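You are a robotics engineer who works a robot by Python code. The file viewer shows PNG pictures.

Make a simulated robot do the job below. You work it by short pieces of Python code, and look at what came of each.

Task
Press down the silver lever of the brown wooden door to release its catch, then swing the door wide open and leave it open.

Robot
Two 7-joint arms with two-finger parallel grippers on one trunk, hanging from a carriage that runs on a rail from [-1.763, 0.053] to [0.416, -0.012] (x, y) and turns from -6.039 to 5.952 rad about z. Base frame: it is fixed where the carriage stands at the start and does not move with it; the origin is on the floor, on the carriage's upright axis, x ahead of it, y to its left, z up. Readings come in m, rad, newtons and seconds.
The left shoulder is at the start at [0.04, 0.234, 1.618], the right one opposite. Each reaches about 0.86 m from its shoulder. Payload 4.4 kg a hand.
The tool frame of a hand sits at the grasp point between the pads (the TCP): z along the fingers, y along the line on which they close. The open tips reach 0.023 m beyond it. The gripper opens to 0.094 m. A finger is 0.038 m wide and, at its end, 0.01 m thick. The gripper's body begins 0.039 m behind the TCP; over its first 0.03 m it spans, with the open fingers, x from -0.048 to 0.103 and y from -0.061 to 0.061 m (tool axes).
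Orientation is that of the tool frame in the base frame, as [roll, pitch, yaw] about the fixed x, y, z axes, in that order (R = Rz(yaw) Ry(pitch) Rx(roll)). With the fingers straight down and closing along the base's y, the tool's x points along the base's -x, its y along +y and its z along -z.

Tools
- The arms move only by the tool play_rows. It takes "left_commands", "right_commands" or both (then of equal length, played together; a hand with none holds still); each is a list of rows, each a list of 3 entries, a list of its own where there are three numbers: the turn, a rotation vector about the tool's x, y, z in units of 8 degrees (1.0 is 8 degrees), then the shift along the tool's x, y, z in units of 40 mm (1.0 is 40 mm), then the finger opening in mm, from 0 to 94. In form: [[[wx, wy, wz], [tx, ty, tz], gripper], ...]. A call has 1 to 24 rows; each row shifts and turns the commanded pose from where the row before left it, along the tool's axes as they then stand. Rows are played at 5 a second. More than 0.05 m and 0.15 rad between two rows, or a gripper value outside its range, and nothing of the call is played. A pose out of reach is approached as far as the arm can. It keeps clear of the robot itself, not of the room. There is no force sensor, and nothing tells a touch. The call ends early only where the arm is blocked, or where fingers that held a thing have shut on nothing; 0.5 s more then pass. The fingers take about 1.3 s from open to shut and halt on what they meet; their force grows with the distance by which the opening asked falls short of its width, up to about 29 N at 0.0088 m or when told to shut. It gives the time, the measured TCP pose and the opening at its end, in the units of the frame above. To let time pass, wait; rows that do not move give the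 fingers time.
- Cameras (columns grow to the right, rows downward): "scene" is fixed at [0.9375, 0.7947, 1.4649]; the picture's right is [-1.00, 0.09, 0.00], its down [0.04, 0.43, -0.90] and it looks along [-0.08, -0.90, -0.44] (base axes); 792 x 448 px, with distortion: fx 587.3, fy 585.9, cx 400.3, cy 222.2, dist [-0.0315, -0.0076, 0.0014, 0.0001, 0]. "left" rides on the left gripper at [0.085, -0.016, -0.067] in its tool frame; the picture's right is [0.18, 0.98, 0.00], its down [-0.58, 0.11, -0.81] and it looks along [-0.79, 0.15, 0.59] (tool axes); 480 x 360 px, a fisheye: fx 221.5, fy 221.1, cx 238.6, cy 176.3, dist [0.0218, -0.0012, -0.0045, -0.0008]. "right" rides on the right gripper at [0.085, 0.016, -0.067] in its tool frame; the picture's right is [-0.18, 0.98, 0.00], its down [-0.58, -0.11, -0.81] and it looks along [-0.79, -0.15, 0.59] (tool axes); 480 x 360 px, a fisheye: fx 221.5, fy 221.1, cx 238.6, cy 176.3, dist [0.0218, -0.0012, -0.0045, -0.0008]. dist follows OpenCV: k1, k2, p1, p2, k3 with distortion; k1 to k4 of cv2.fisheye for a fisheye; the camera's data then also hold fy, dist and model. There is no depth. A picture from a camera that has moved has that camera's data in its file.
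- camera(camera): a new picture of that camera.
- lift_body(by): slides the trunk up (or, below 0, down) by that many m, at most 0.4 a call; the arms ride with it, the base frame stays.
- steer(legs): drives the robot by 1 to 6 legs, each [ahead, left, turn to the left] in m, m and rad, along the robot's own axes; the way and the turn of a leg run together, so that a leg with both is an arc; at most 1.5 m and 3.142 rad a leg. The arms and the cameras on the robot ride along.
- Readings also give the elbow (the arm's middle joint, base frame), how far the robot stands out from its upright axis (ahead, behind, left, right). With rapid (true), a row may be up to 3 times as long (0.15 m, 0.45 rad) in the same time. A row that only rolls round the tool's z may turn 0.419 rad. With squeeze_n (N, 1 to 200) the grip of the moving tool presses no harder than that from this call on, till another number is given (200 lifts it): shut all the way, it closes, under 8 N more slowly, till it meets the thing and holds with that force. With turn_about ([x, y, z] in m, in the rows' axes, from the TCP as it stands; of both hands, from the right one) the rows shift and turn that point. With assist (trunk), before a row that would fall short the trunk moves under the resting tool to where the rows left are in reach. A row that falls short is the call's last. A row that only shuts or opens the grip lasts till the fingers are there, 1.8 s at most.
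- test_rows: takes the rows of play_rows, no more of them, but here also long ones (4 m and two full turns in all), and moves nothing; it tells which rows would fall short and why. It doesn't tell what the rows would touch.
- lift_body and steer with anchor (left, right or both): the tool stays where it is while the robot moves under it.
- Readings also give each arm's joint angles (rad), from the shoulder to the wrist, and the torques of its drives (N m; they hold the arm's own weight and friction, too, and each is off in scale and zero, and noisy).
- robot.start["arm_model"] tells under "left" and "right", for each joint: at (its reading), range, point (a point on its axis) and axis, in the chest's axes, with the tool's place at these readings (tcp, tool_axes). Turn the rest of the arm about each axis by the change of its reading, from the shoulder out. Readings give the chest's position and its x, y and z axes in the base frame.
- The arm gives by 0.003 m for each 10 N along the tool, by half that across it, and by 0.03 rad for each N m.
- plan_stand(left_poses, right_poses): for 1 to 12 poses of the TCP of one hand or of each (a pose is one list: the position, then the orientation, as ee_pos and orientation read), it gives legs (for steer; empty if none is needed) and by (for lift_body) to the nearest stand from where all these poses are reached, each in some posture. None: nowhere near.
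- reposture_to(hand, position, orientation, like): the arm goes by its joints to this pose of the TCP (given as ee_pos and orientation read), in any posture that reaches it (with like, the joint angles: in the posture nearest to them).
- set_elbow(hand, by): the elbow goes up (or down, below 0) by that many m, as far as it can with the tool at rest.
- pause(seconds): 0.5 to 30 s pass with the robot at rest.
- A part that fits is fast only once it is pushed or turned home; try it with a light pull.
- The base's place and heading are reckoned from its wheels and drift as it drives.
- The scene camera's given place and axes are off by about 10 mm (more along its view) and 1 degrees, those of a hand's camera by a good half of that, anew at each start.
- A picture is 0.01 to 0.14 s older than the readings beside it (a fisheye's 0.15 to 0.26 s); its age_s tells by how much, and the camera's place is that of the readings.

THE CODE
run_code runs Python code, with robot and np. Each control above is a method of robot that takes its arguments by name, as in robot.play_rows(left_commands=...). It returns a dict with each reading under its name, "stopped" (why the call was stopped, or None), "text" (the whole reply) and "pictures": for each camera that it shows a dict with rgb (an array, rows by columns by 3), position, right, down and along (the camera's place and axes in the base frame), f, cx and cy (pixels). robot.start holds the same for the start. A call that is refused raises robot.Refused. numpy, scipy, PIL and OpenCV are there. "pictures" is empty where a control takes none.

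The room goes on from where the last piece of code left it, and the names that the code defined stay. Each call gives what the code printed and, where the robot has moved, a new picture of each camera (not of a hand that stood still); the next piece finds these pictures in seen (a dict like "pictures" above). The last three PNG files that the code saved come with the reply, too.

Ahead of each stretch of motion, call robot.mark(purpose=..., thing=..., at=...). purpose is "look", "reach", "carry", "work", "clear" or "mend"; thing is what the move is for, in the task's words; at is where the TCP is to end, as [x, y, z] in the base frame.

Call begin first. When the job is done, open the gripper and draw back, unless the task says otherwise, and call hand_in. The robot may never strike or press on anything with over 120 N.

Request:
begin()

```text
The code runs in /workdir/runs/start0.
time_s: 0.0
left_ee_pos: [0.4458, 0.0495, 1.1852]
left_orientation: [-3.141, 0.0, 3.141]
left_finger_gap: 0.0944
left_joint angles: [0.613, 0.302, -1.056, 1.653, 0.677, -1.707, 1.037]
left_joint torques: [15.27, -2.75, 4.89, 6.26, -0.05, 0.11, 0.09]
left_elbow: [0.2631, 0.32, 1.3271]
right_ee_pos: [0.3388, -0.2939, 1.1968]
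right_orientation: [3.141, 0.001, -3.14]
right_finger_gap: 0.0941
right_joint angles: [-0.108, 0.218, 0.028, 2.119, 0.243, -2.004, 0.098]
right_joint torques: [4.85, 5.36, 1.32, 5.8, -0.03, -0.03, -0.01]
right_elbow: [0.0318, -0.315, 1.2482]
trunk travel left (down, up): [-0.755, 0.015]
robot x, y, heading: [-0.001, 0.0008, -0.002]
stands out: [0.499, 0.094, 0.396, 0.377]
chest position: [0.0001, 0.0012, 1.6181]
chest axes: [[1.0, 0.0, 0.0], [0.0, 1.0, 0.0], [0.0, 0.0, 1.0]]
at 0 s; pictures: scene, right, left
```

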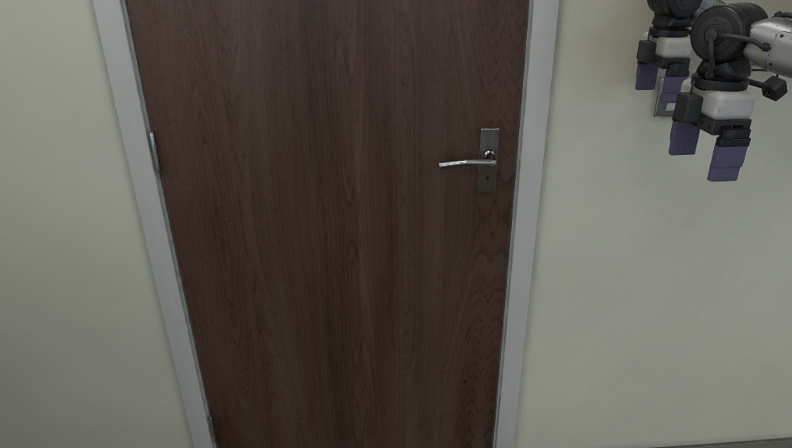

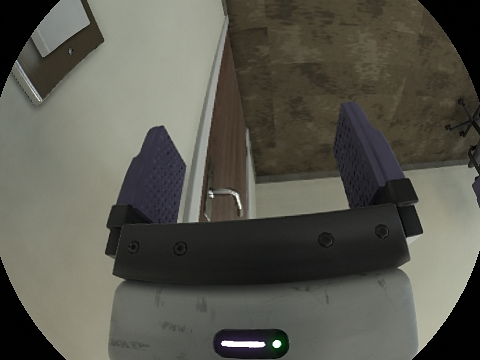

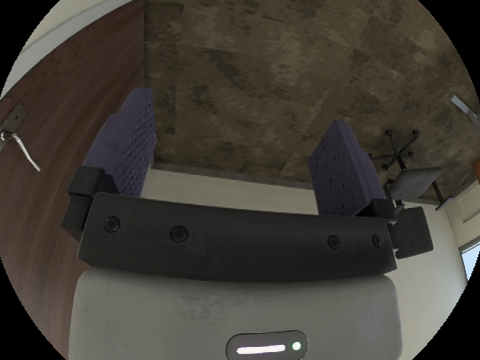

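```python
import numpy as np, cv2, json
from PIL import Image
s=robot.start
print(s.keys())
print(s['arm_model'])
for k,v in s['pictures'].items():
    print(k,{a:(b if a!='rgb' else b.shape) for a,b in v.items()})
def save(name,img,box=None,sc=3):
    if box is not None:
        img=img[box[1]:box[3],box[0]:box[2]]
    Image.fromarray(cv2.resize(np.ascontiguousarray(img),None,fx=sc,fy=sc,interpolation=cv2.INTER_CUBIC)).save(name)
P=s['pictures']
save('a.png',P['scene']['rgb'],sc=2)
save('b.png',P['left']['rgb'],sc=3)
save('c.png',P['right']['rgb'],sc=3)
```

```text
dict_keys(['stopped', 'text', 'time_s', 'left_ee_pos', 'left_orientation', 'left_finger_gap', 'left_joint angles', 'left_joint torques', 'left_elbow', 'right_ee_pos', 'right_orientation', 'right_finger_gap', 'right_joint angles', 'right_joint torques', 'right_elbow', 'trunk travel left (down, up)', 'robot x, y, heading', 'stands out', 'chest position', 'chest axes', 'pictures', 'arm_model'])
{'left': {'at': [0.61331, 0.30264, -1.05592, 1.65283, 0.67754, -1.70623, 1.03603], 'range': [[-1.15192, 2.96706], [-0.40143, 2.56563], [-2.56563, 2.56563], [0.03491, 2.51327], [-2.86234, 2.86234], [-2.00713, 2.00713], [-3.00197, 3.00197]], 'point': [[0.04, 0.1614, 0.0], [0.04, 0.2343, 0.0], [0.1017, 0.2678, -0.0877], [0.263, 0.32, -0.2901], [0.3342, 0.2384, -0.3001], [0.446, 0.0497, -0.2703], [0.446, 0.0497, -0.3253]], 'axis': [[0.0, -1.0, 0.0], [0.8177, 0.0, 0.5756], [-0.5495, -0.2981, 0.7805], [-0.6272, -0.47, -0.6211], [-0.5051, 0.8524, -0.1349], [-0.8603, -0.5098, 0.0001], [0.0001, 0.0, 1.0]], 'slides': [False, False, False, False, False, False, False], 'tcp': [0.446, 0.0497, -0.4323], 'tool_axes': [[-1.0, -0.0001, 0.0001], [-0.0001, 1.0, 0.0], [-0.0001, 0.0, -1.0]]}, 'right': {'at': [-0.10734, 0.21834, 0.0281, 2.11796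, 0.24278, -2.00294, 0.09861], 'range': [[-1.15192, 2.96706], [-0.40143, 2.56563], [-2.56563, 2.56563], [0.03491, 2.51327], [-2.86234, 2.86234], [-2.00713, 2.00713], [-3.00197, 3.00197]], 'point': [[0.04, -0.1614, 0.0], [0.04, -0.2344, 0.0], [0.0282, -0.2587, -0.109], [0.0319, -0.3163, -0.3666], [0.1394, -0.3133, -0.3506], [0.3395, -0.2935, -0.2579], [0.3395, -0.2935, -0.3129]], 'axis': [[0.0, -1.0, 0.0], [-0.9942, 0.0, 0.1072], [-0.1046, -0.2166, -0.9706], [-0.0048, -0.9759, 0.2183], [0.9037, 0.0893, 0.4187], [0.0983, -0.9952, 0.0], [0.0, 0.0, -1.0]], 'slides': [False, False, False, False, False, False, False], 'tcp': [0.3395, -0.2935, -0.4199], 'tool_axes': [[-1.0, 0.0001, 0.0], [0.0001, 1.0, 0.0], [0.0, 0.0, -1.0]]}}
scene {'position': array([0.9375, 0.7947, 1.4649]), 'right': array([-0.9963,  0.0859,  0.    ]), 'down': array([ 0.0374,  0.434 , -0.9002]), 'along': array([-0.0773, -0.8968, -0.4356]), 'f': 587.3, 'cx': 400.3, 'cy': 222.2, 'fy': 585.9, 'dist': array([-0.0315, -0.0076,  0.0014,  0.0001,  0.    ]), 'model': 'radial', 'age_s': 0.105, 'rgb': (448, 792, 3)}
right {'position': array([ 0.2549, -0.2771,  1.2657]), 'right': array([ 1.846e-01,  9.828e-01, -8.000e-04]), 'down': array([ 0.5829, -0.1089,  0.8053]), 'along': array([ 0.7913, -0.1491, -0.5929]), 'f': 221.5, 'cx': 238.6, 'cy': 176.3, 'fy': 221.1, 'dist': array([ 0.0218, -0.0012, -0.0045, -0.0008]), 'model': 'fisheye', 'age_s': 0.239, 'rgb': (360, 480, 3)}
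left {'position': array([0.3612, 0.0347, 1.2545]), 'right': array([-1.824e-01,  9.832e-01,  1.000e-04]), 'down': array([0.5816, 0.1079, 0.8063]), 'along': array([ 0.7927,  0.1471, -0.5915]), 'f': 221.5, 'cx': 238.6, 'cy': 176.3, 'fy': 221.1, 'dist': array([ 0.0218, -0.0012, -0.0045, -0.0008]), 'model': 'fisheye', 'age_s': 0.162, 'rgb': (360, 480, 3)}
at 0 s; pictures: a.png, b.png, c.png
```

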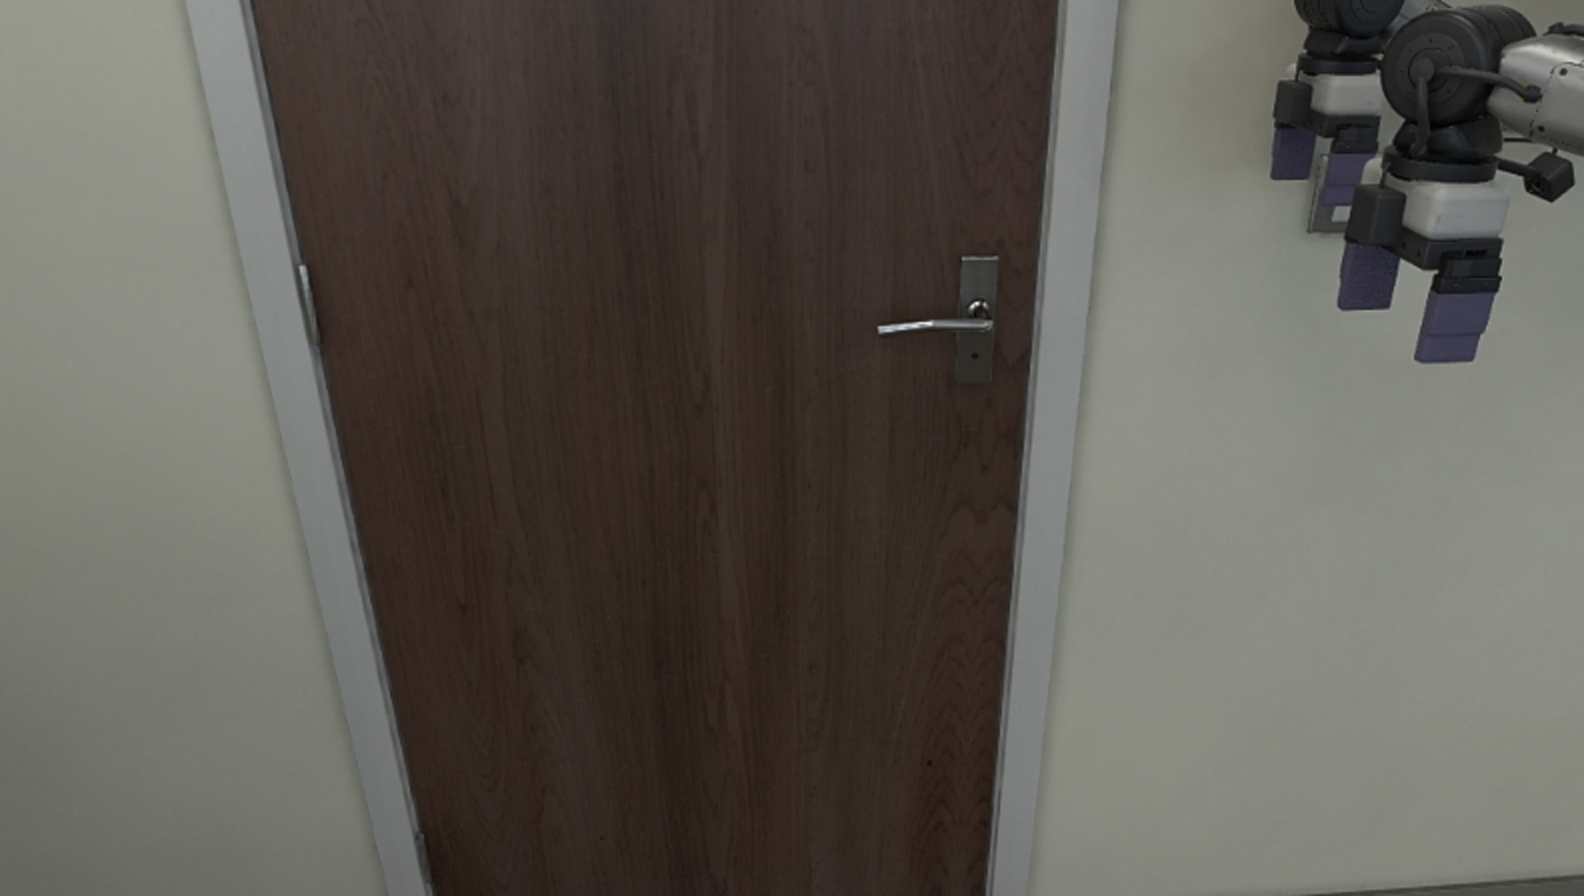

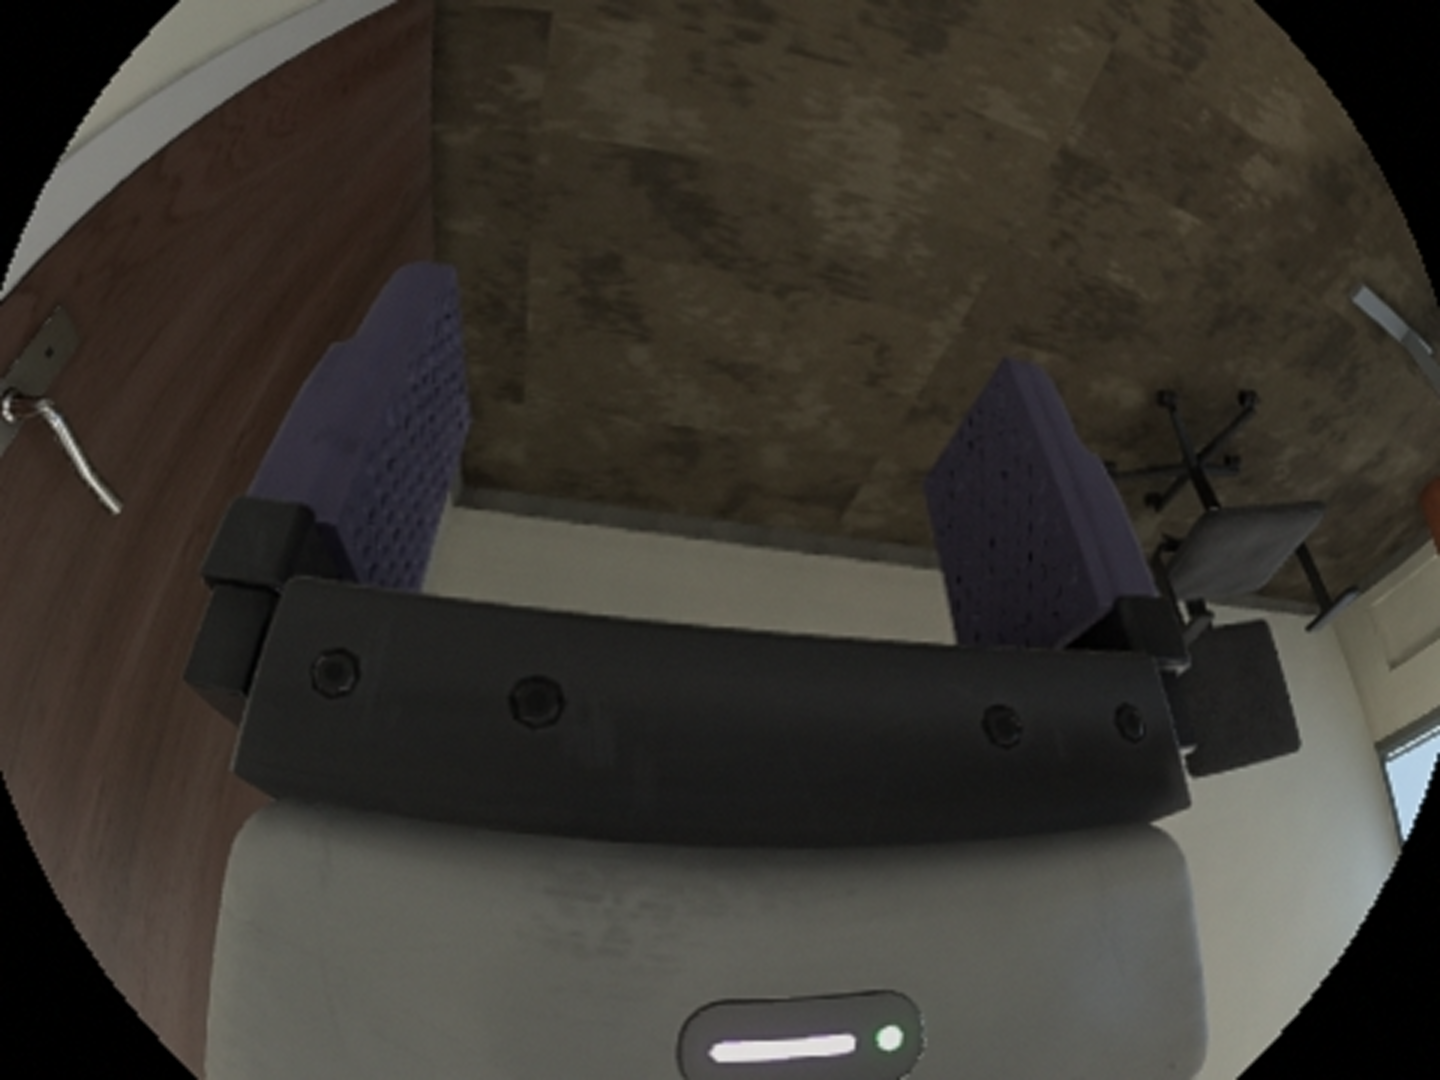

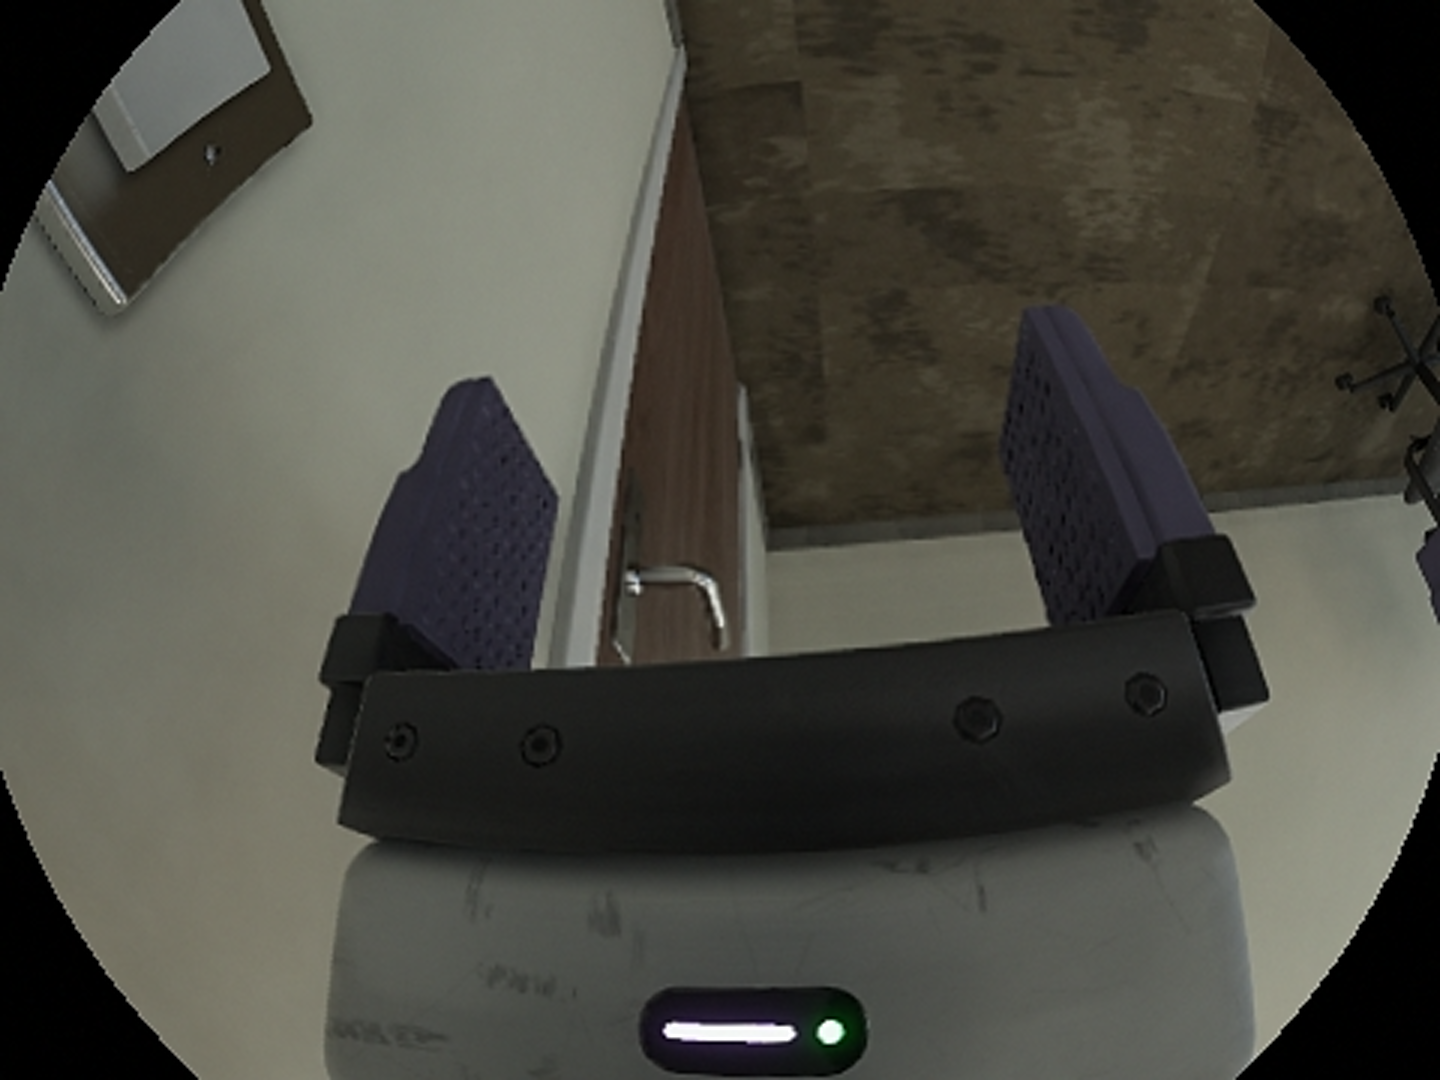

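```python
def ray(c,u,v):
    K=np.array([[c['f'],0,c['cx']],[0,c['fy'],c['cy']],[0,0,1.]])
    p=np.array([[[u,v]]],float)
    if c['model']=='fisheye':
        # manual inverse
        x=(u-c['cx'])/c['f']; y=(v-c['cy'])/c['fy']; td=np.hypot(x,y); k=c['dist']
        t=td
        for i in range(30):
            t=td/(1+k[0]*t**2+k[1]*t**4+k[2]*t**6+k[3]*t**8)
        d=np.array([np.sin(t)*x/td,np.sin(t)*y/td,np.cos(t)])
    else:
        q=cv2.undistortPoints(p,K,np.array(c['dist']))[0,0]; d=np.array([q[0],q[1],1.])
    d=d[0]*np.array(c['right'])+d[1]*np.array(c['down'])+d[2]*np.array(c['along'])
    return np.array(c['position']),d/np.linalg.norm(d)
def proj(c,X):
    X=np.array(X,float)-c['position']
    x,y,z=X@c['right'],X@c['down'],X@c['along']
    k=c['dist']
    if c['model']=='fisheye':
        r=np.hypot(x,y);t=np.arctan2(r,z);td=t*(1+k[0]*t**2+k[1]*t**4+k[2]*t**6+k[3]*t**8)
        return np.array([c['cx']+c['f']*td*x/r,c['cy']+c['fy']*td*y/r])
    x/=z;y/=z;r2=x*x+y*y;g=1+k[0]*r2+k[1]*r2*r2+k[4]*r2**3
    return np.array([c['cx']+c['f']*(x*g+2*k[2]*x*y+k[3]*(r2+2*x*x)),c['cy']+c['fy']*(y*g+k[2]*(r2+2*y*y)+2*k[3]*x*y)])
def tri(obs):
    A=np.zeros((3,3));b=np.zeros(3)
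    for c,u,v in obs:
        o,d=ray(c,u,v);M=np.eye(3)-np.outer(d,d);A+=M;b+=M@o
    X=np.linalg.solve(A,b)
    return X.round(4),[(proj(c,X)-[u,v]).round(1) for c,u,v in obs]
def onplane(c,u,v,n,p):
    o,d=ray(c,u,v);n=np.array(n,float);return o+d*((np.array(p)-o)@n)/(d@n)
def zoom(name,img,box,sc=10,gain=1.0,pts=None):
    im=np.clip(img[box[1]:box[3],box[0]:box[2]].astype(float)*gain,0,255).astype(np.uint8)
    im=cv2.resize(im,None,fx=sc,fy=sc,interpolation=cv2.INTER_CUBIC)
    st=10 if sc>=6 else 20
    for u in range((box[0]//st+1)*st,box[2],st):
        x=int((u-box[0]+.5)*sc);cv2.line(im,(x,0),(x,8),(255,255,0),1);cv2.putText(im,str(u),(x-12,20),0,.4,(255,255,0))
    for v in range((box[1]//st+1)*st,box[3],st):
        y=int((v-box[1]+.5)*sc);cv2.line(im,(0,y),(8,y),(255,255,0),1);cv2.putText(im,str(v),(10,y+4),0,.4,(255,255,0))
    if pts is not None:
        for p in pts: cv2.circle(im,(int((p[0]-box[0]+.5)*sc),int((p[1]-box[1]+.5)*sc)),3,(0,255,0),-1)
    Image.fromarray(im).save(name)
zoom('a.png',P['scene']['rgb'],(425,115,535,205),10,1.5)
zoom('b.png',P['left']['rgb'],(0,90,70,185),10,1.5)
zoom('c.png',P['right']['rgb'],(180,145,270,230),10,1.5)
```

```text
at 0 s; pictures: a.png, b.png, c.png
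```

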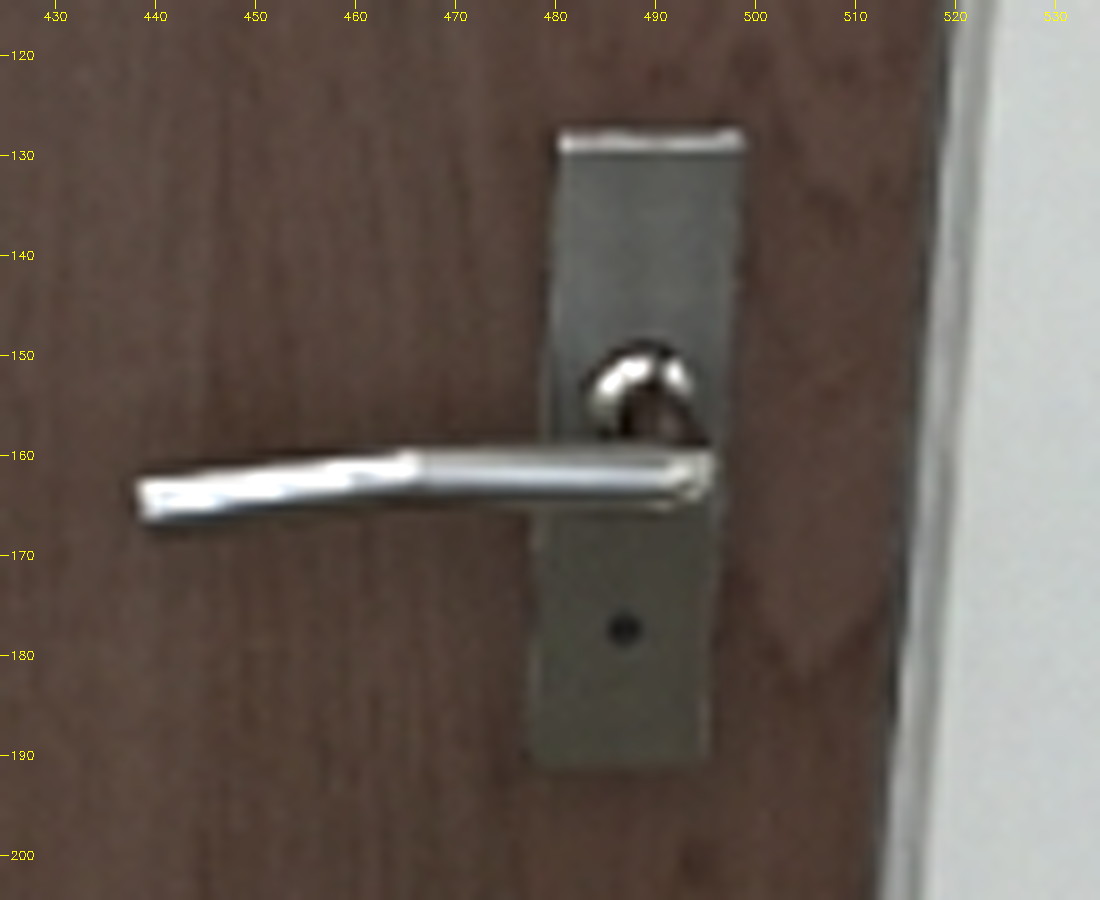

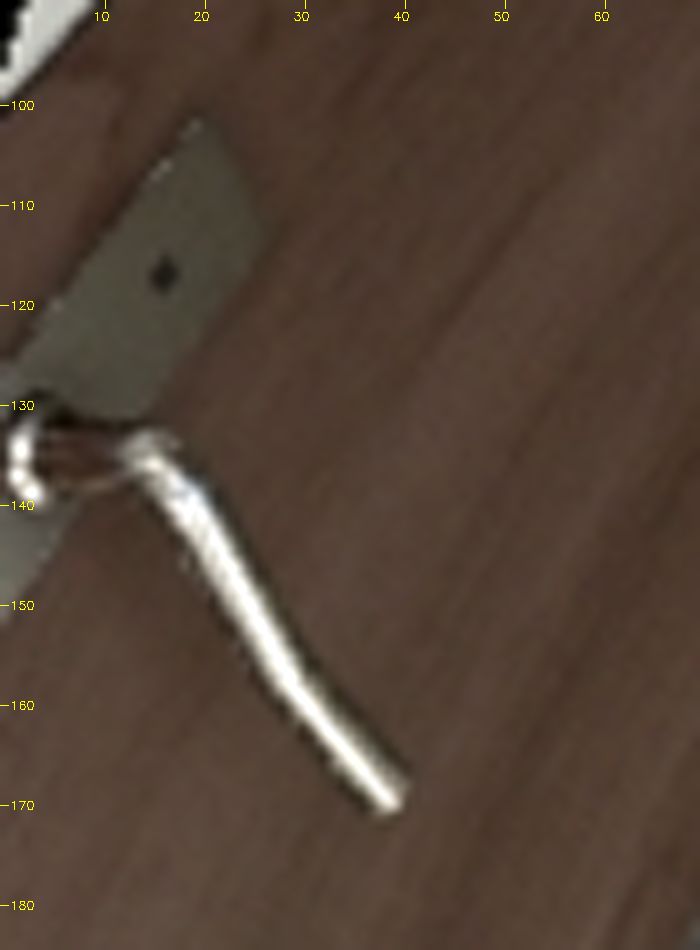

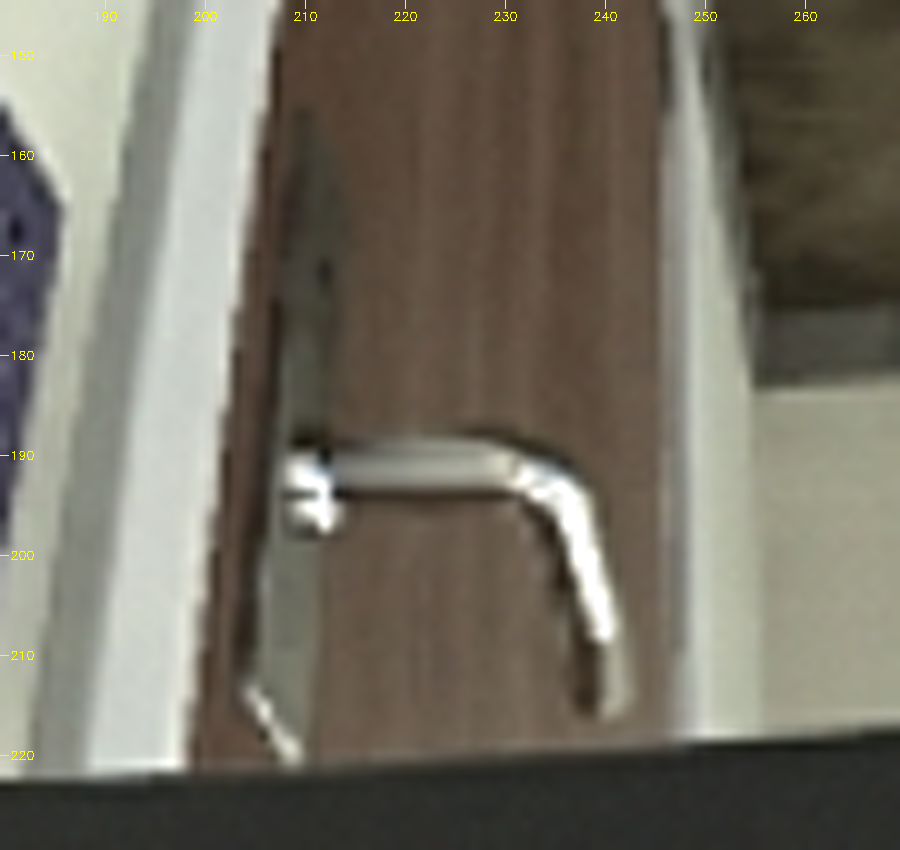

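```python
S,L,Rr=P['scene'],P['left'],P['right']
print('key',tri([(S,486.8,177.4),(L,15.8,116.8),(Rr,212,172)]))
print('key LR',tri([(L,15.8,116.8),(Rr,212,172)]))
print('tip',tri([(S,438.5,164.8),(L,39.5,169.5),(Rr,239.8,215)]))
print('tip LR',tri([(L,39.5,169.5),(Rr,239.8,215)]))
print('mid',tri([(S,466,162),(L,28,156),(Rr,238.5,207)]))
print('elb',tri([(S,493,162),(L,14,135),(Rr,234,193)]))
print('rose',tri([(S,488.7,154),(L,3.5,134.5),(Rr,210,193)]))
print('plate br',tri([(S,495,191),(L,20,101),(Rr,210,155)]))
print('plate tr',tri([(S,498.7,129.3),(Rr,204.8,213)]))
print('plate tl',tri([(S,480.5,129.5),(Rr,209.7,220)]))
# floor line
for u,v in [(434/3,10/3),(433/3,130/3),(435/3,255/3)]: print('L floor',onplane(L,u,v,[0,0,1],[0,0,0]))
for u,v in [(686/3,50/3),(688/3,105/3),(716/3,250/3),(741/3,385/3),(768/3,528/3),(1030/3,505/3)]: print('R floor',onplane(Rr,u,v,[0,0,1],[0,0,0]))
print('chair',onplane(L,1195/3,462/3,[0,0,1],[0,0,0.08]),onplane(L,1167/3,400/3,[0,0,1],[0,0,0.03]),onplane(L,1110/3,468/3,[0,0,1],[0,0,0.03]))
print('wall',onplane(L,460/3,487/3,[0,0,1],[0,0,0.0]),onplane(L,930/3,548/3,[0,0,1],[0,0,0.0]))
print('table foot',onplane(L,1360/3,293/3,[0,0,1],[0,0,0.0]))
zoom('a.png',S['rgb'],(115,100,205,200),9,1.5)
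zoom('b.png',S['rgb'],(170,370,260,448),9,1.5)
zoom('c.png',S['rgb'],(620,0,792,200),5,1.5,pts=[proj(S,np.array(s[h+'_ee_pos'])+[dx,dy,-0.023]) for h in('left','right') for dx in(-.019,.019) for dy in (-.047,.047,.057)])
```

```text
key (array([ 0.6276, -0.4152,  0.9706]), [array([4.2, 4.3]), array([0.9, 4.2]), array([-3.3,  1.9])])
key LR (array([ 0.6112, -0.402 ,  0.9773]), [array([-0.3,  0.8]), array([ 0.1, -0.8])])
tip (array([ 0.7486, -0.3728,  1.0201]), [array([2.9, 4.5]), array([0.4, 3.6]), array([-2.3,  1.2])])
tip LR (array([ 0.7341, -0.3642,  1.022 ]), [array([-0.3,  0.9]), array([ 0. , -0.9])])
mid (array([ 0.6896, -0.3659,  1.0282]), [array([3.4, 4.1]), array([0.9, 4.3]), array([-2.9,  1. ])])
elb (array([ 0.6279, -0.366 ,  1.0277]), [array([4.8, 3.5]), array([2.1, 5.7]), array([-4.4,  0.7])])
rose (array([ 0.6281, -0.415 ,  1.0253]), [array([3.7, 4.9]), array([0.5, 4.5]), array([-3.2,  1.9])])
plate br (array([ 0.6068, -0.4157,  0.9379]), [array([4. , 3.6]), array([0.8, 3.5]), array([-3. ,  1.9])])
plate tr (array([ 0.6154, -0.4132,  1.0843]), [array([1.5, 4.1]), array([-1.5,  4.7])])
plate tl (array([ 0.6546, -0.416 ,  1.0823]), [array([1.7, 4.8]), array([-1.6,  5.1])])
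L floor [ 0.60569098 -0.42658121  0.        ]
L floor [ 0.85338241 -0.43212596  0.        ]
L floor [ 1.15228367 -0.44630601  0.        ]
R floor [ 0.52434847 -0.3824293   0.        ]
R floor [ 0.63261562 -0.40132773  0.        ]
R floor [ 0.96236809 -0.41052489  0.        ]
R floor [ 1.35576762 -0.42048572  0.        ]
R floor [ 1.97011223 -0.42964889  0.        ]
R floor [2.00314885 0.44303148 0.        ]
chair [1.32066662 1.71977695 0.08      ] [1.16468498 1.47839999 0.03      ] [1.4679416  1.47639496 0.03      ]
wall [ 1.97127104 -0.46620534  0.        ] [2.0175284  1.09142769 0.        ]
table foot [0.59248883 1.93948424 0.        ]
at 0 s; pictures: a.png, b.png, c.png
```

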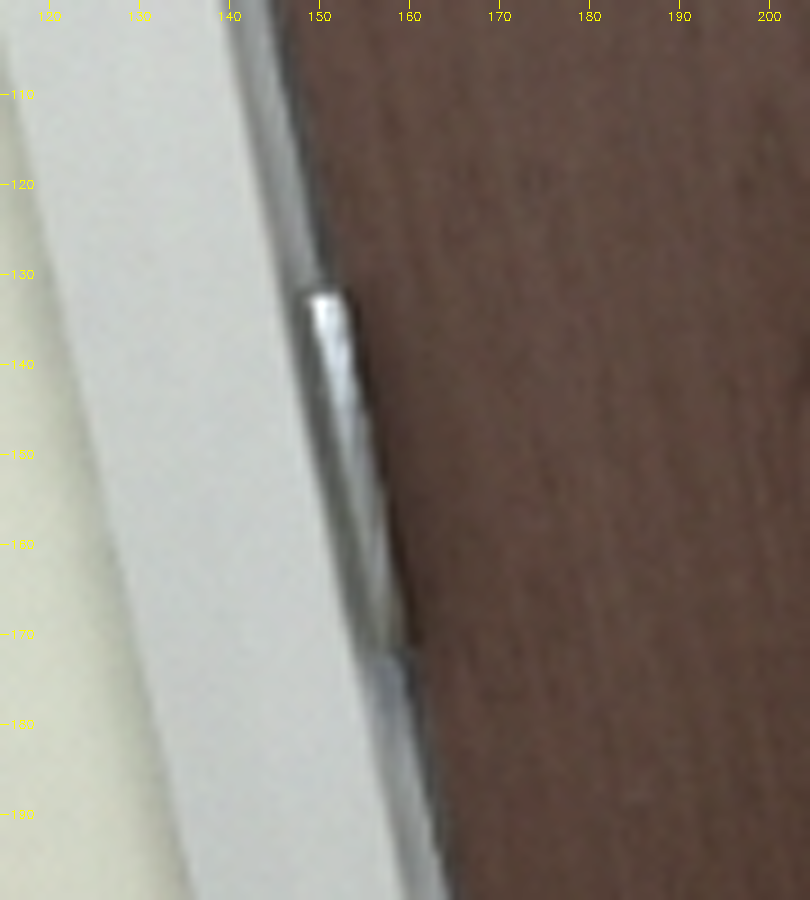

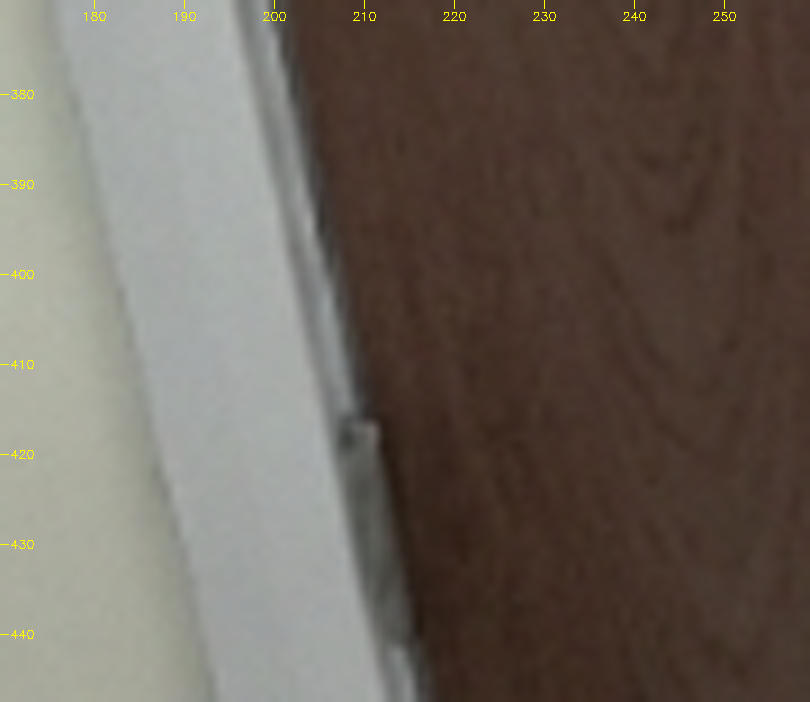

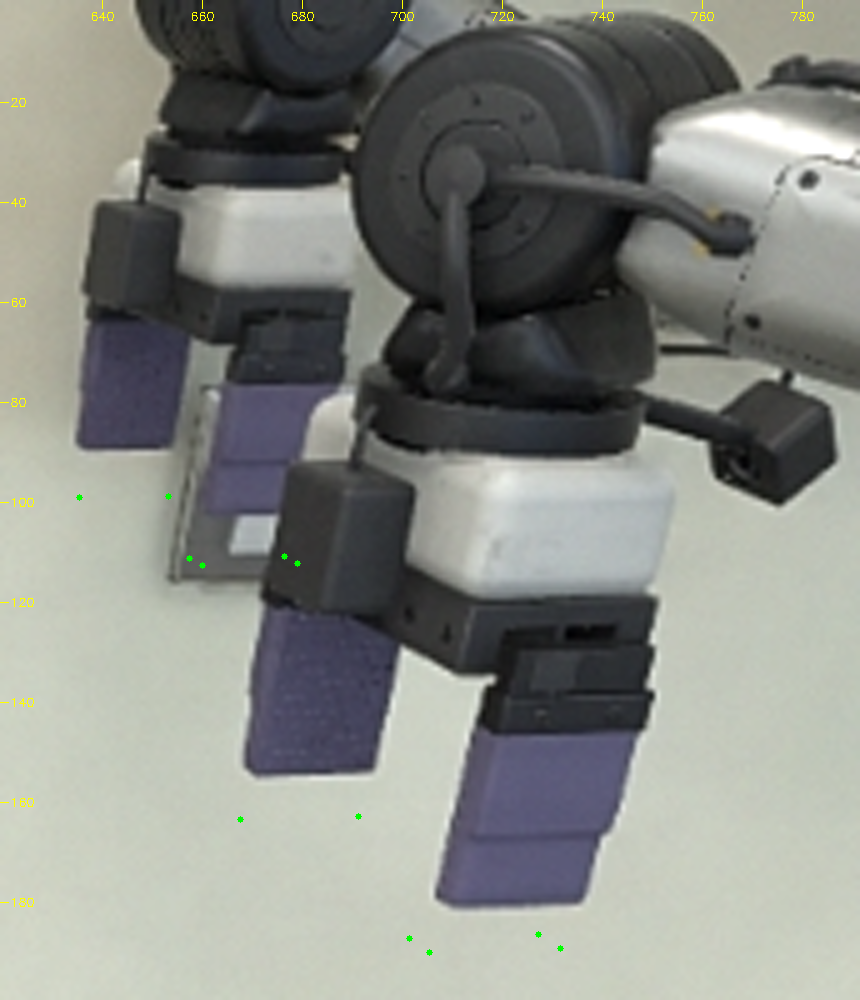

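```python
from scipy.spatial.transform import Rotation as Rot
def pose(r,h): return np.array(r[h+'_ee_pos']),Rot.from_euler('xyz',r[h+'_orientation']).as_matrix()
for h,nm in(('left','a.png'),('right','b.png')):
    p,R=pose(s,h)
    pts=[proj(P[h],p+R@np.array([dx,dy,0.023])) for dx in(-.019,.019) for dy in(-.047,.047)]
    print(h,np.round(pts,1))
    zoom(nm,P[h]['rgb'],(100,70,400,230),5,2.0,pts=pts)
zoom('c.png',S['rgb'],(625,65,755,190),8,1.6)
r=robot.test_rows(right_commands=[[[0,0,0],[0.6,0.1,0.7],94]]*10)
print(r['text'])
```

```text
left [[157.7 148.1]
 [300.5 165.2]
 [152.1  97.6]
 [325.7 123.5]]
right [[174.1 165.9]
 [317.2 148.5]
 [148.2 124.3]
 [322.   97.5]]
every row is in reach
at 0 s; pictures: scene, a.png, b.png, c.png
```

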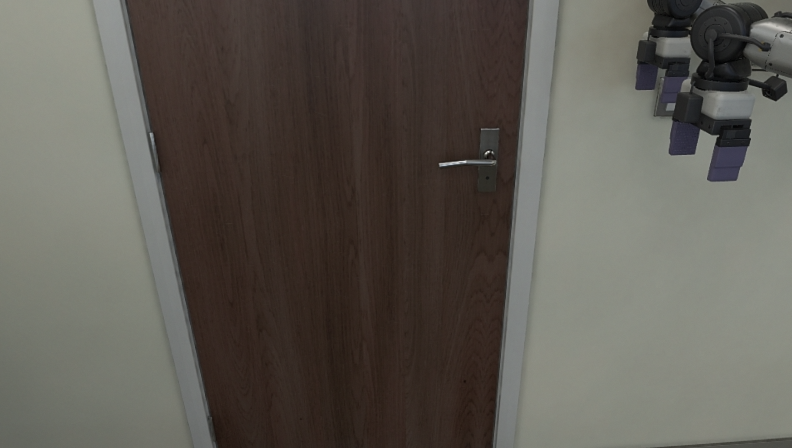

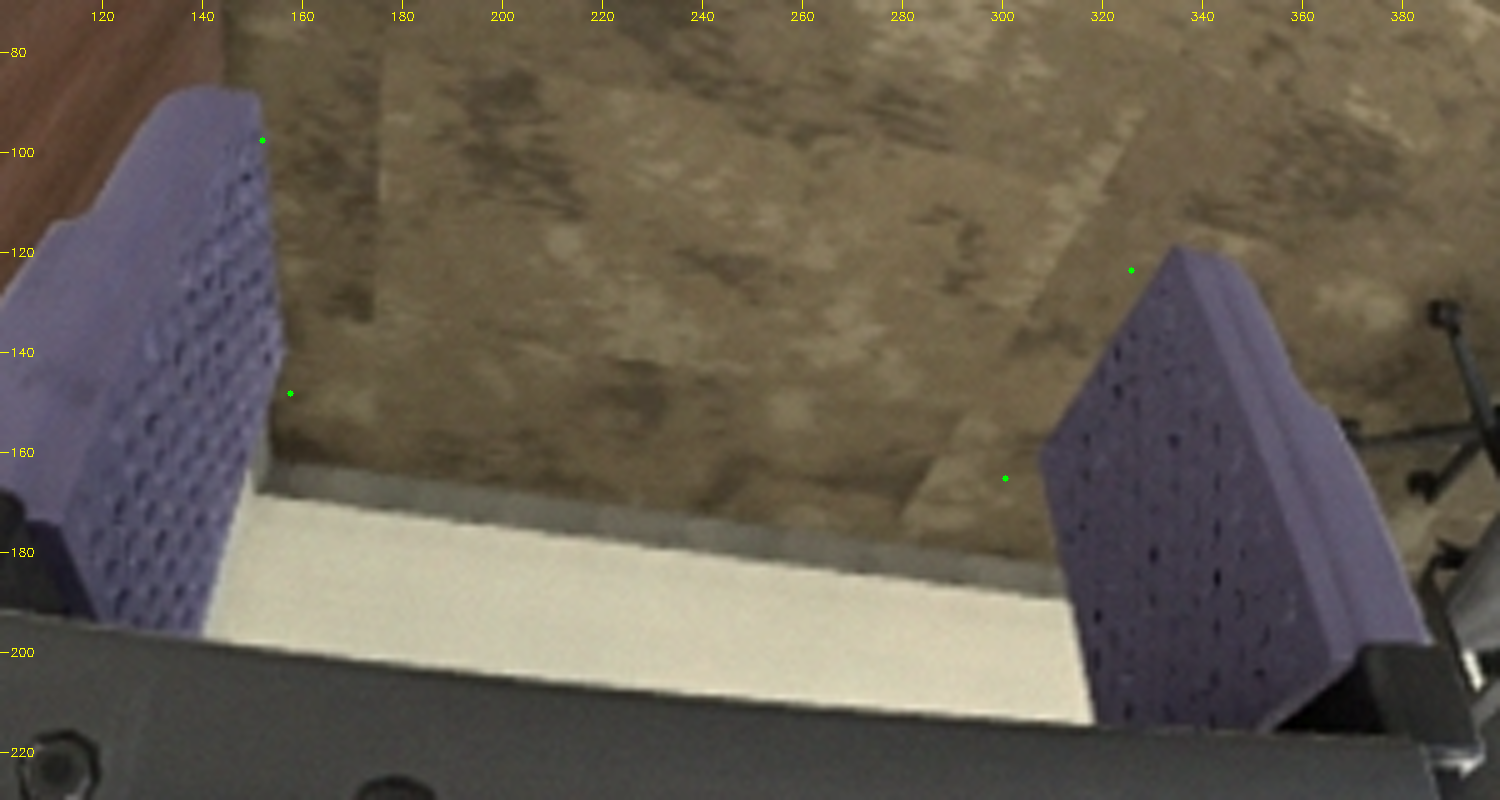

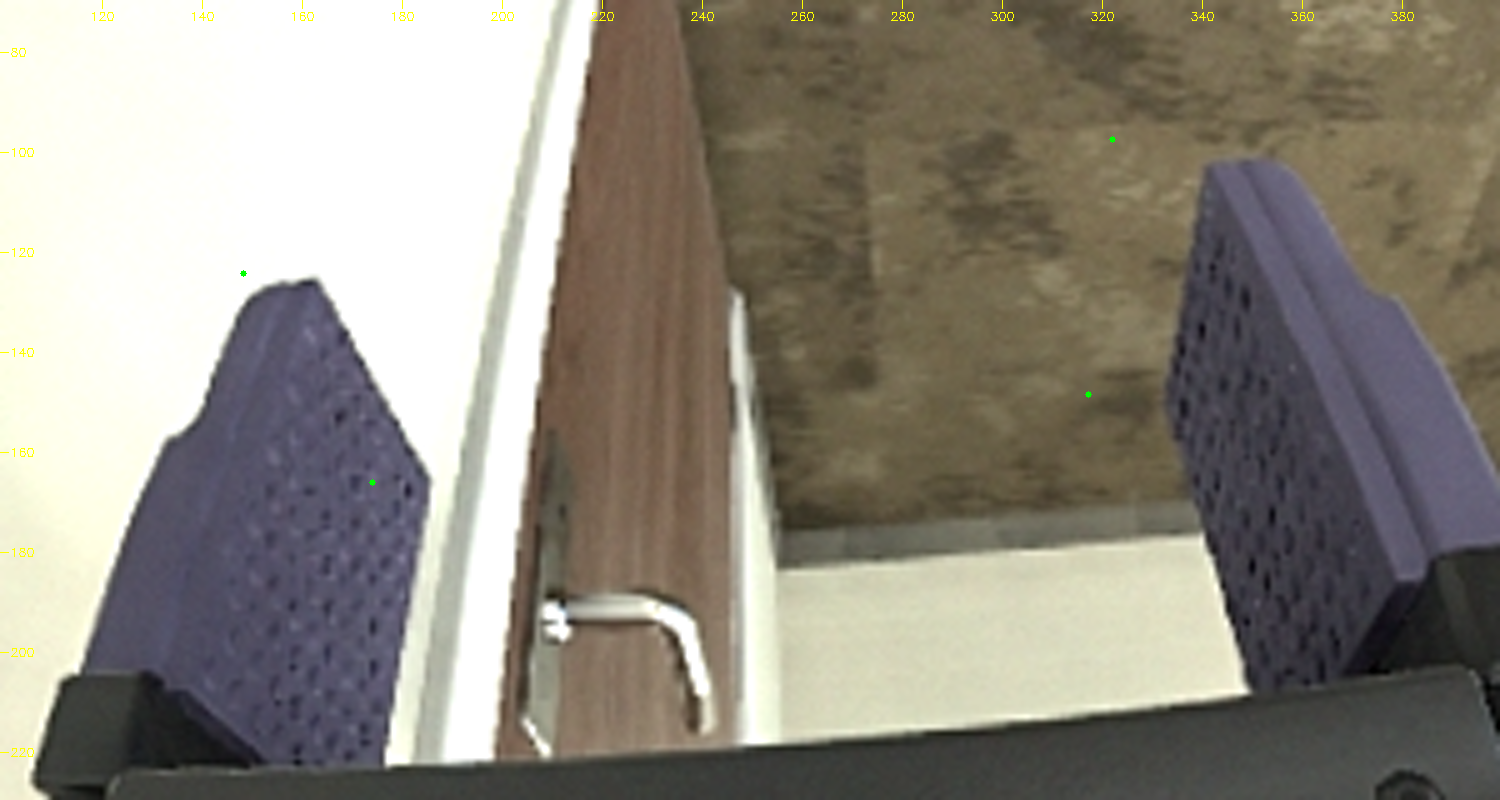

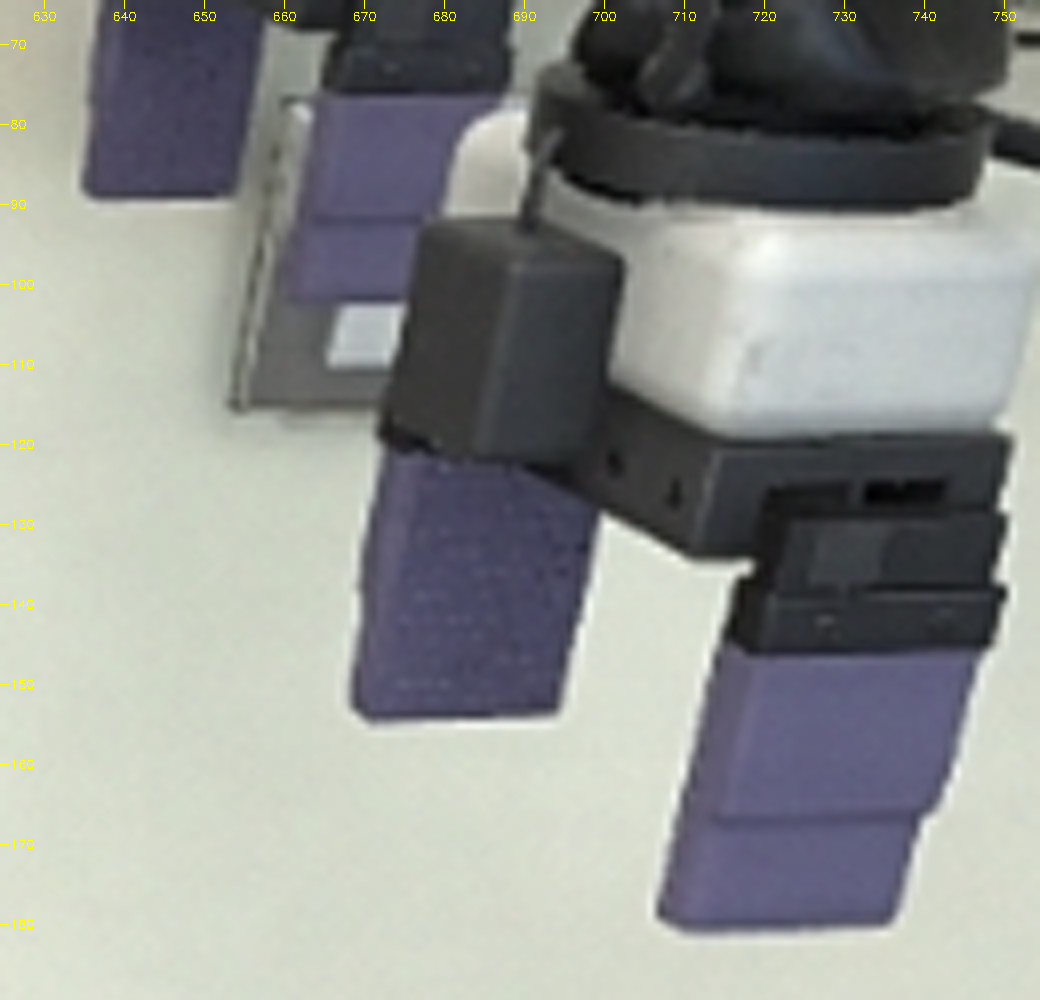

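```python
from scipy.optimize import least_squares
from scipy.ndimage import map_coordinates
def corr(c,x):
    M=np.array([c['right'],c['down'],c['along']]).T
    M2=M@Rot.from_rotvec(x[3:6]).as_matrix()
    d=dict(c);d['position']=np.array(c['position'])+M@x[:3];d['right'],d['down'],d['along']=M2.T
    return d
def projN(c,X):
    X=X-c['position'];x,y,z=X@c['right'],X@c['down'],X@c['along'];k=c['dist']
    r=np.hypot(x,y);t=np.arctan2(r,z);td=t*(1+k[0]*t**2+k[1]*t**4+k[2]*t**6+k[3]*t**8)
    return c['cx']+c['f']*td*x/r,c['cy']+c['fy']*td*y/r
def floorpatch(c,x0,y0,h,res=0.005):
    g=np.arange(-h,h+1)*res;X,Y=np.meshgrid(x0+g,y0+g)
    u,v=projN(c,np.dstack([X,Y,0*X]));im=cv2.remap(c['rgb'].mean(2).astype(np.float32),u.astype(np.float32),v.astype(np.float32),cv2.INTER_LINEAR)
    return cv2.GaussianBlur(im,(0,0),1)-cv2.GaussianBlur(im,(0,0),12)
fm=[]
for x0,y0 in [(.8,-.2),(.8,.1),(.8,.4),(.8,.7),(1.1,-.2),(1.1,.1),(1.5,-.15),(1.5,.05),(.7,1.0)]:
    a=floorpatch(L,x0,y0,24);b=floorpatch(Rr,x0,y0,40)
    m=cv2.matchTemplate(b,a,cv2.TM_CCOEFF_NORMED);_,mx,_,loc=cv2.minMaxLoc(m);d=(np.array(loc)-16)*.005
    print(x0,y0,round(mx,2),d)
    if mx>.6: fm.append((proj(L,[x0,y0,0]),proj(Rr,[x0+d[0],y0+d[1],0])))
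def edge(img,u,v,du,dv,n=5):
    t=np.arange(-n,n+.01,.1);g=map_coordinates(img.mean(2),[v+t*dv,u+t*du],order=3);d=np.abs(np.gradient(g));k=d.argmax();return (u+t[k]*du,v+t[k]*dv)
latchS=[edge(S['rgb'],u,v,1,0,3) for u,v in[(528.5,5),(524,60),(519,120),(512.5,200),(504.5,300),(497,400),(493.5,440)]]
outS=[edge(S['rgb'],u,v,1,0,3) for u,v in[(558.5,5),(553,60),(547,120),(539,200)]]
print(np.round(latchS,1))
hingeS=[(150.5,133),(156.5,171),(209.3,418),(213,440)]
pts={'key':[('S',486.8,177.4),('L',15.8,116.8),('R',212,172)],
'tip':[('S',438.5,164.8),('L',39.5,169.5),('R',239.8,215)],
'mid':[('S',466,162),('L',28,156),('R',238.5,207)],
'elb':[('S',493,162),('L',14,135),('R',234,193)],
'rose':[('S',488.7,154),('L',3.5,134.5),('R',210,193)],
'pbr':[('S',495,191),('L',20,101),('R',210,155)],
'pbl':[('S',477.3,191.3),('L',26.5,112),('R',214,166)],
'ptr':[('S',498.7,129.3),('R',204.8,213)],
'ptl':[('S',480.5,129.5),('R',209.7,220)],
'sw1':[('S',655.5,115.3),('R',103.7,40.3)],
'sw2':[('S',662.5,78),('R',42,100.5)]}
C0={'S':S,'L':L,'R':Rr}
names=list(pts);X0=np.array([tri([(C0[a],u,v) for a,u,v in pts[n]])[0] for n in names])
pl,Rl=pose(s,'left');pr,Rrr=pose(s,'right')
tipL=[((-1,-1),(156.8,139.5)),((-1,1),(307.5,160)),((1,-1),(151.5,88.5)),((1,1),(335,118.3))]
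tipR=[((-1,-1),(186,165.5)),((-1,1),(332.5,149)),((1,-1),(163,125)),((1,1),(341,102))]
tipS=[(pr+[.019,-.047,-.023],(636.3,89.3)),(pr+[-.019,-.047,-.023],(653.8,89.2)),(pr+[.019,.057,-.023],(661.5,102.5)),(pl+[.019,-.047,-.023],(670.8,155)),(pl+[-.019,-.047,-.023],(694.3,154)),(pl+[.019,.057,-.023],(710,181.3)),(pl+[-.019,.057,-.023],(736,180.3))]
def linedist(c,u,v,p,dr):
    o,d=ray(c,u,v);n=np.cross(np.array(p)-o,dr);n/=np.linalg.norm(n);return (d@n)*c['f']
def res0(x):
    C={'S':corr(S,x[:6]),'L':corr(L,x[6:12]),'R':corr(Rr,x[12:18])}
    yaw,y0,xl,xh,gp=x[18:23];X=x[23:23+3*len(names)].reshape(-1,3);Q=dict(zip(names,X))
    e=np.array([np.cos(yaw),np.sin(yaw),0]);n=np.array([-e[1],e[0],0]);o=np.array([.62,y0,0])
    r=list(x[:3]/[.008,.008,.015])+list(x[3:6]/.012)+list(x[6:9]/.005)+list(x[9:12]/.008)+list(x[12:15]/.005)+list(x[15:18]/.008)+[(gp-.0475)/.001,(yaw+.0298)/.004]
    for nm in names:
        for a,u,v in pts[nm]: r+=list((proj(C[a],Q[nm])-[u,v])/(2 if nm in('mid','elb','pbl') else .8))
    for (a,b),uv in tipL: r+=list((proj(C['L'],pl+Rl@[a*.019,b*gp,.023])-uv)/1.5)
    for (a,b),uv in tipR: r+=list((proj(C['R'],pr+Rrr@[a*.019,b*gp,.023])-uv)/1.5)
    for p,uv in tipS: r+=list((proj(C['S'],p)-uv)/.8)
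    for a,b in fm: r+=list((proj(C['R'],onplane(C['L'],*a,[0,0,1],[0,0,0]))-b)/.8)
    for u,v in latchS: r.append(linedist(C['S'],u,v,o+e*xl,[0,0,1])/.7)
    for u,v in hingeS: r.append(linedist(C['S'],u,v,o+e*xh+n*.006,[0,0,1])/.7)
    for u,v in [(144.3,3),(144,43),(144.5,84)]: r.append(linedist(C['L'],u,v,o+[0,0,.008],e)/1.)
    for u,v in [(229,35),(238.3,83),(245.5,126)]: r.append(linedist(C['R'],u,v,o+[0,0,.008],e)/1.)
    for nm in('key','pbr','pbl','ptr','ptl'): r.append(((Q[nm]-o)@n-.007)/.002)
    return np.array(r)
x0=np.r_[np.zeros(18),-.03,-.41,-.06,.8,.0475,X0.ravel()]
sol=least_squares(res0,x0,x_scale=.01,loss='soft_l1');x=sol.x
np.set_printoptions(precision=4,suppress=True,linewidth=150)
sd=np.sqrt(np.diag(np.linalg.inv(sol.jac.T@sol.jac)))
print(sol.cost,len(sol.fun));print(x[:18].reshape(3,6));print(x[18:23],sd[18:23])
for n_,p,q in zip(names,x[23:].reshape(-1,3),sd[23:].reshape(-1,3)):print(n_,p,q)
cal={'scene':x[:6],'left':x[6:12],'right':x[12:18]};xba=x.copy()
```

```text
0.8 -0.2 0.94 [0.015 0.02 ]
0.8 0.1 0.97 [0.015 0.02 ]
0.8 0.4 0.95 [0.01  0.025]
0.8 0.7 0.87 [0.01 0.03]
1.1 -0.2 0.97 [0.015 0.025]
1.1 0.1 0.91 [0.015 0.025]
1.5 -0.15 0.93 [0.015 0.025]
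1.5 0.05 0.93 [0.02 0.03]
0.7 1.0 0.36 [0.01  0.035]
[[528.5   5. ]
 [524.4  60. ]
 [519.6 120. ]
 [513.1 200. ]
 [504.6 300. ]
 [499.7 400. ]
 [496.5 440. ]]
19.84299512486242 146
[[ 0.0034 -0.0005  0.0177 -0.0064 -0.0007  0.0152]
 [-0.0026  0.0023  0.0038 -0.0078  0.002  -0.0062]
 [-0.0082 -0.0012 -0.002  -0.0072 -0.0088 -0.0069]]
[-0.0299 -0.4308 -0.0537  0.735   0.0485] [0.0038 0.0022 0.002  0.0063 0.0008]
key [ 0.6331 -0.424   0.9643] [0.0026 0.0024 0.0023]
tip [ 0.7517 -0.3782  1.0177] [0.0031 0.0034 0.0024]
mid [ 0.6938 -0.3719  1.0243] [0.0042 0.0045 0.0037]
elb [ 0.6334 -0.3725  1.022 ] [0.0043 0.0048 0.004 ]
rose [ 0.6326 -0.4226  1.0202] [0.0024 0.0024 0.0021]
pbr [ 0.6127 -0.4245  0.9308] [0.0025 0.0023 0.0025]
pbl [ 0.652  -0.4251  0.9302] [0.0043 0.0029 0.0041]
ptr [ 0.6138 -0.423   1.0767] [0.0025 0.0021 0.002 ]
ptl [ 0.6525 -0.425   1.0755] [0.0027 0.0022 0.0023]
sw1 [ 0.2738 -0.4003  1.1016] [0.0014 0.0022 0.0022]
sw2 [ 0.274  -0.3996  1.1839] [0.0012 0.0032 0.0018]
at 0 s; pictures: none, as the robot has not moved
```

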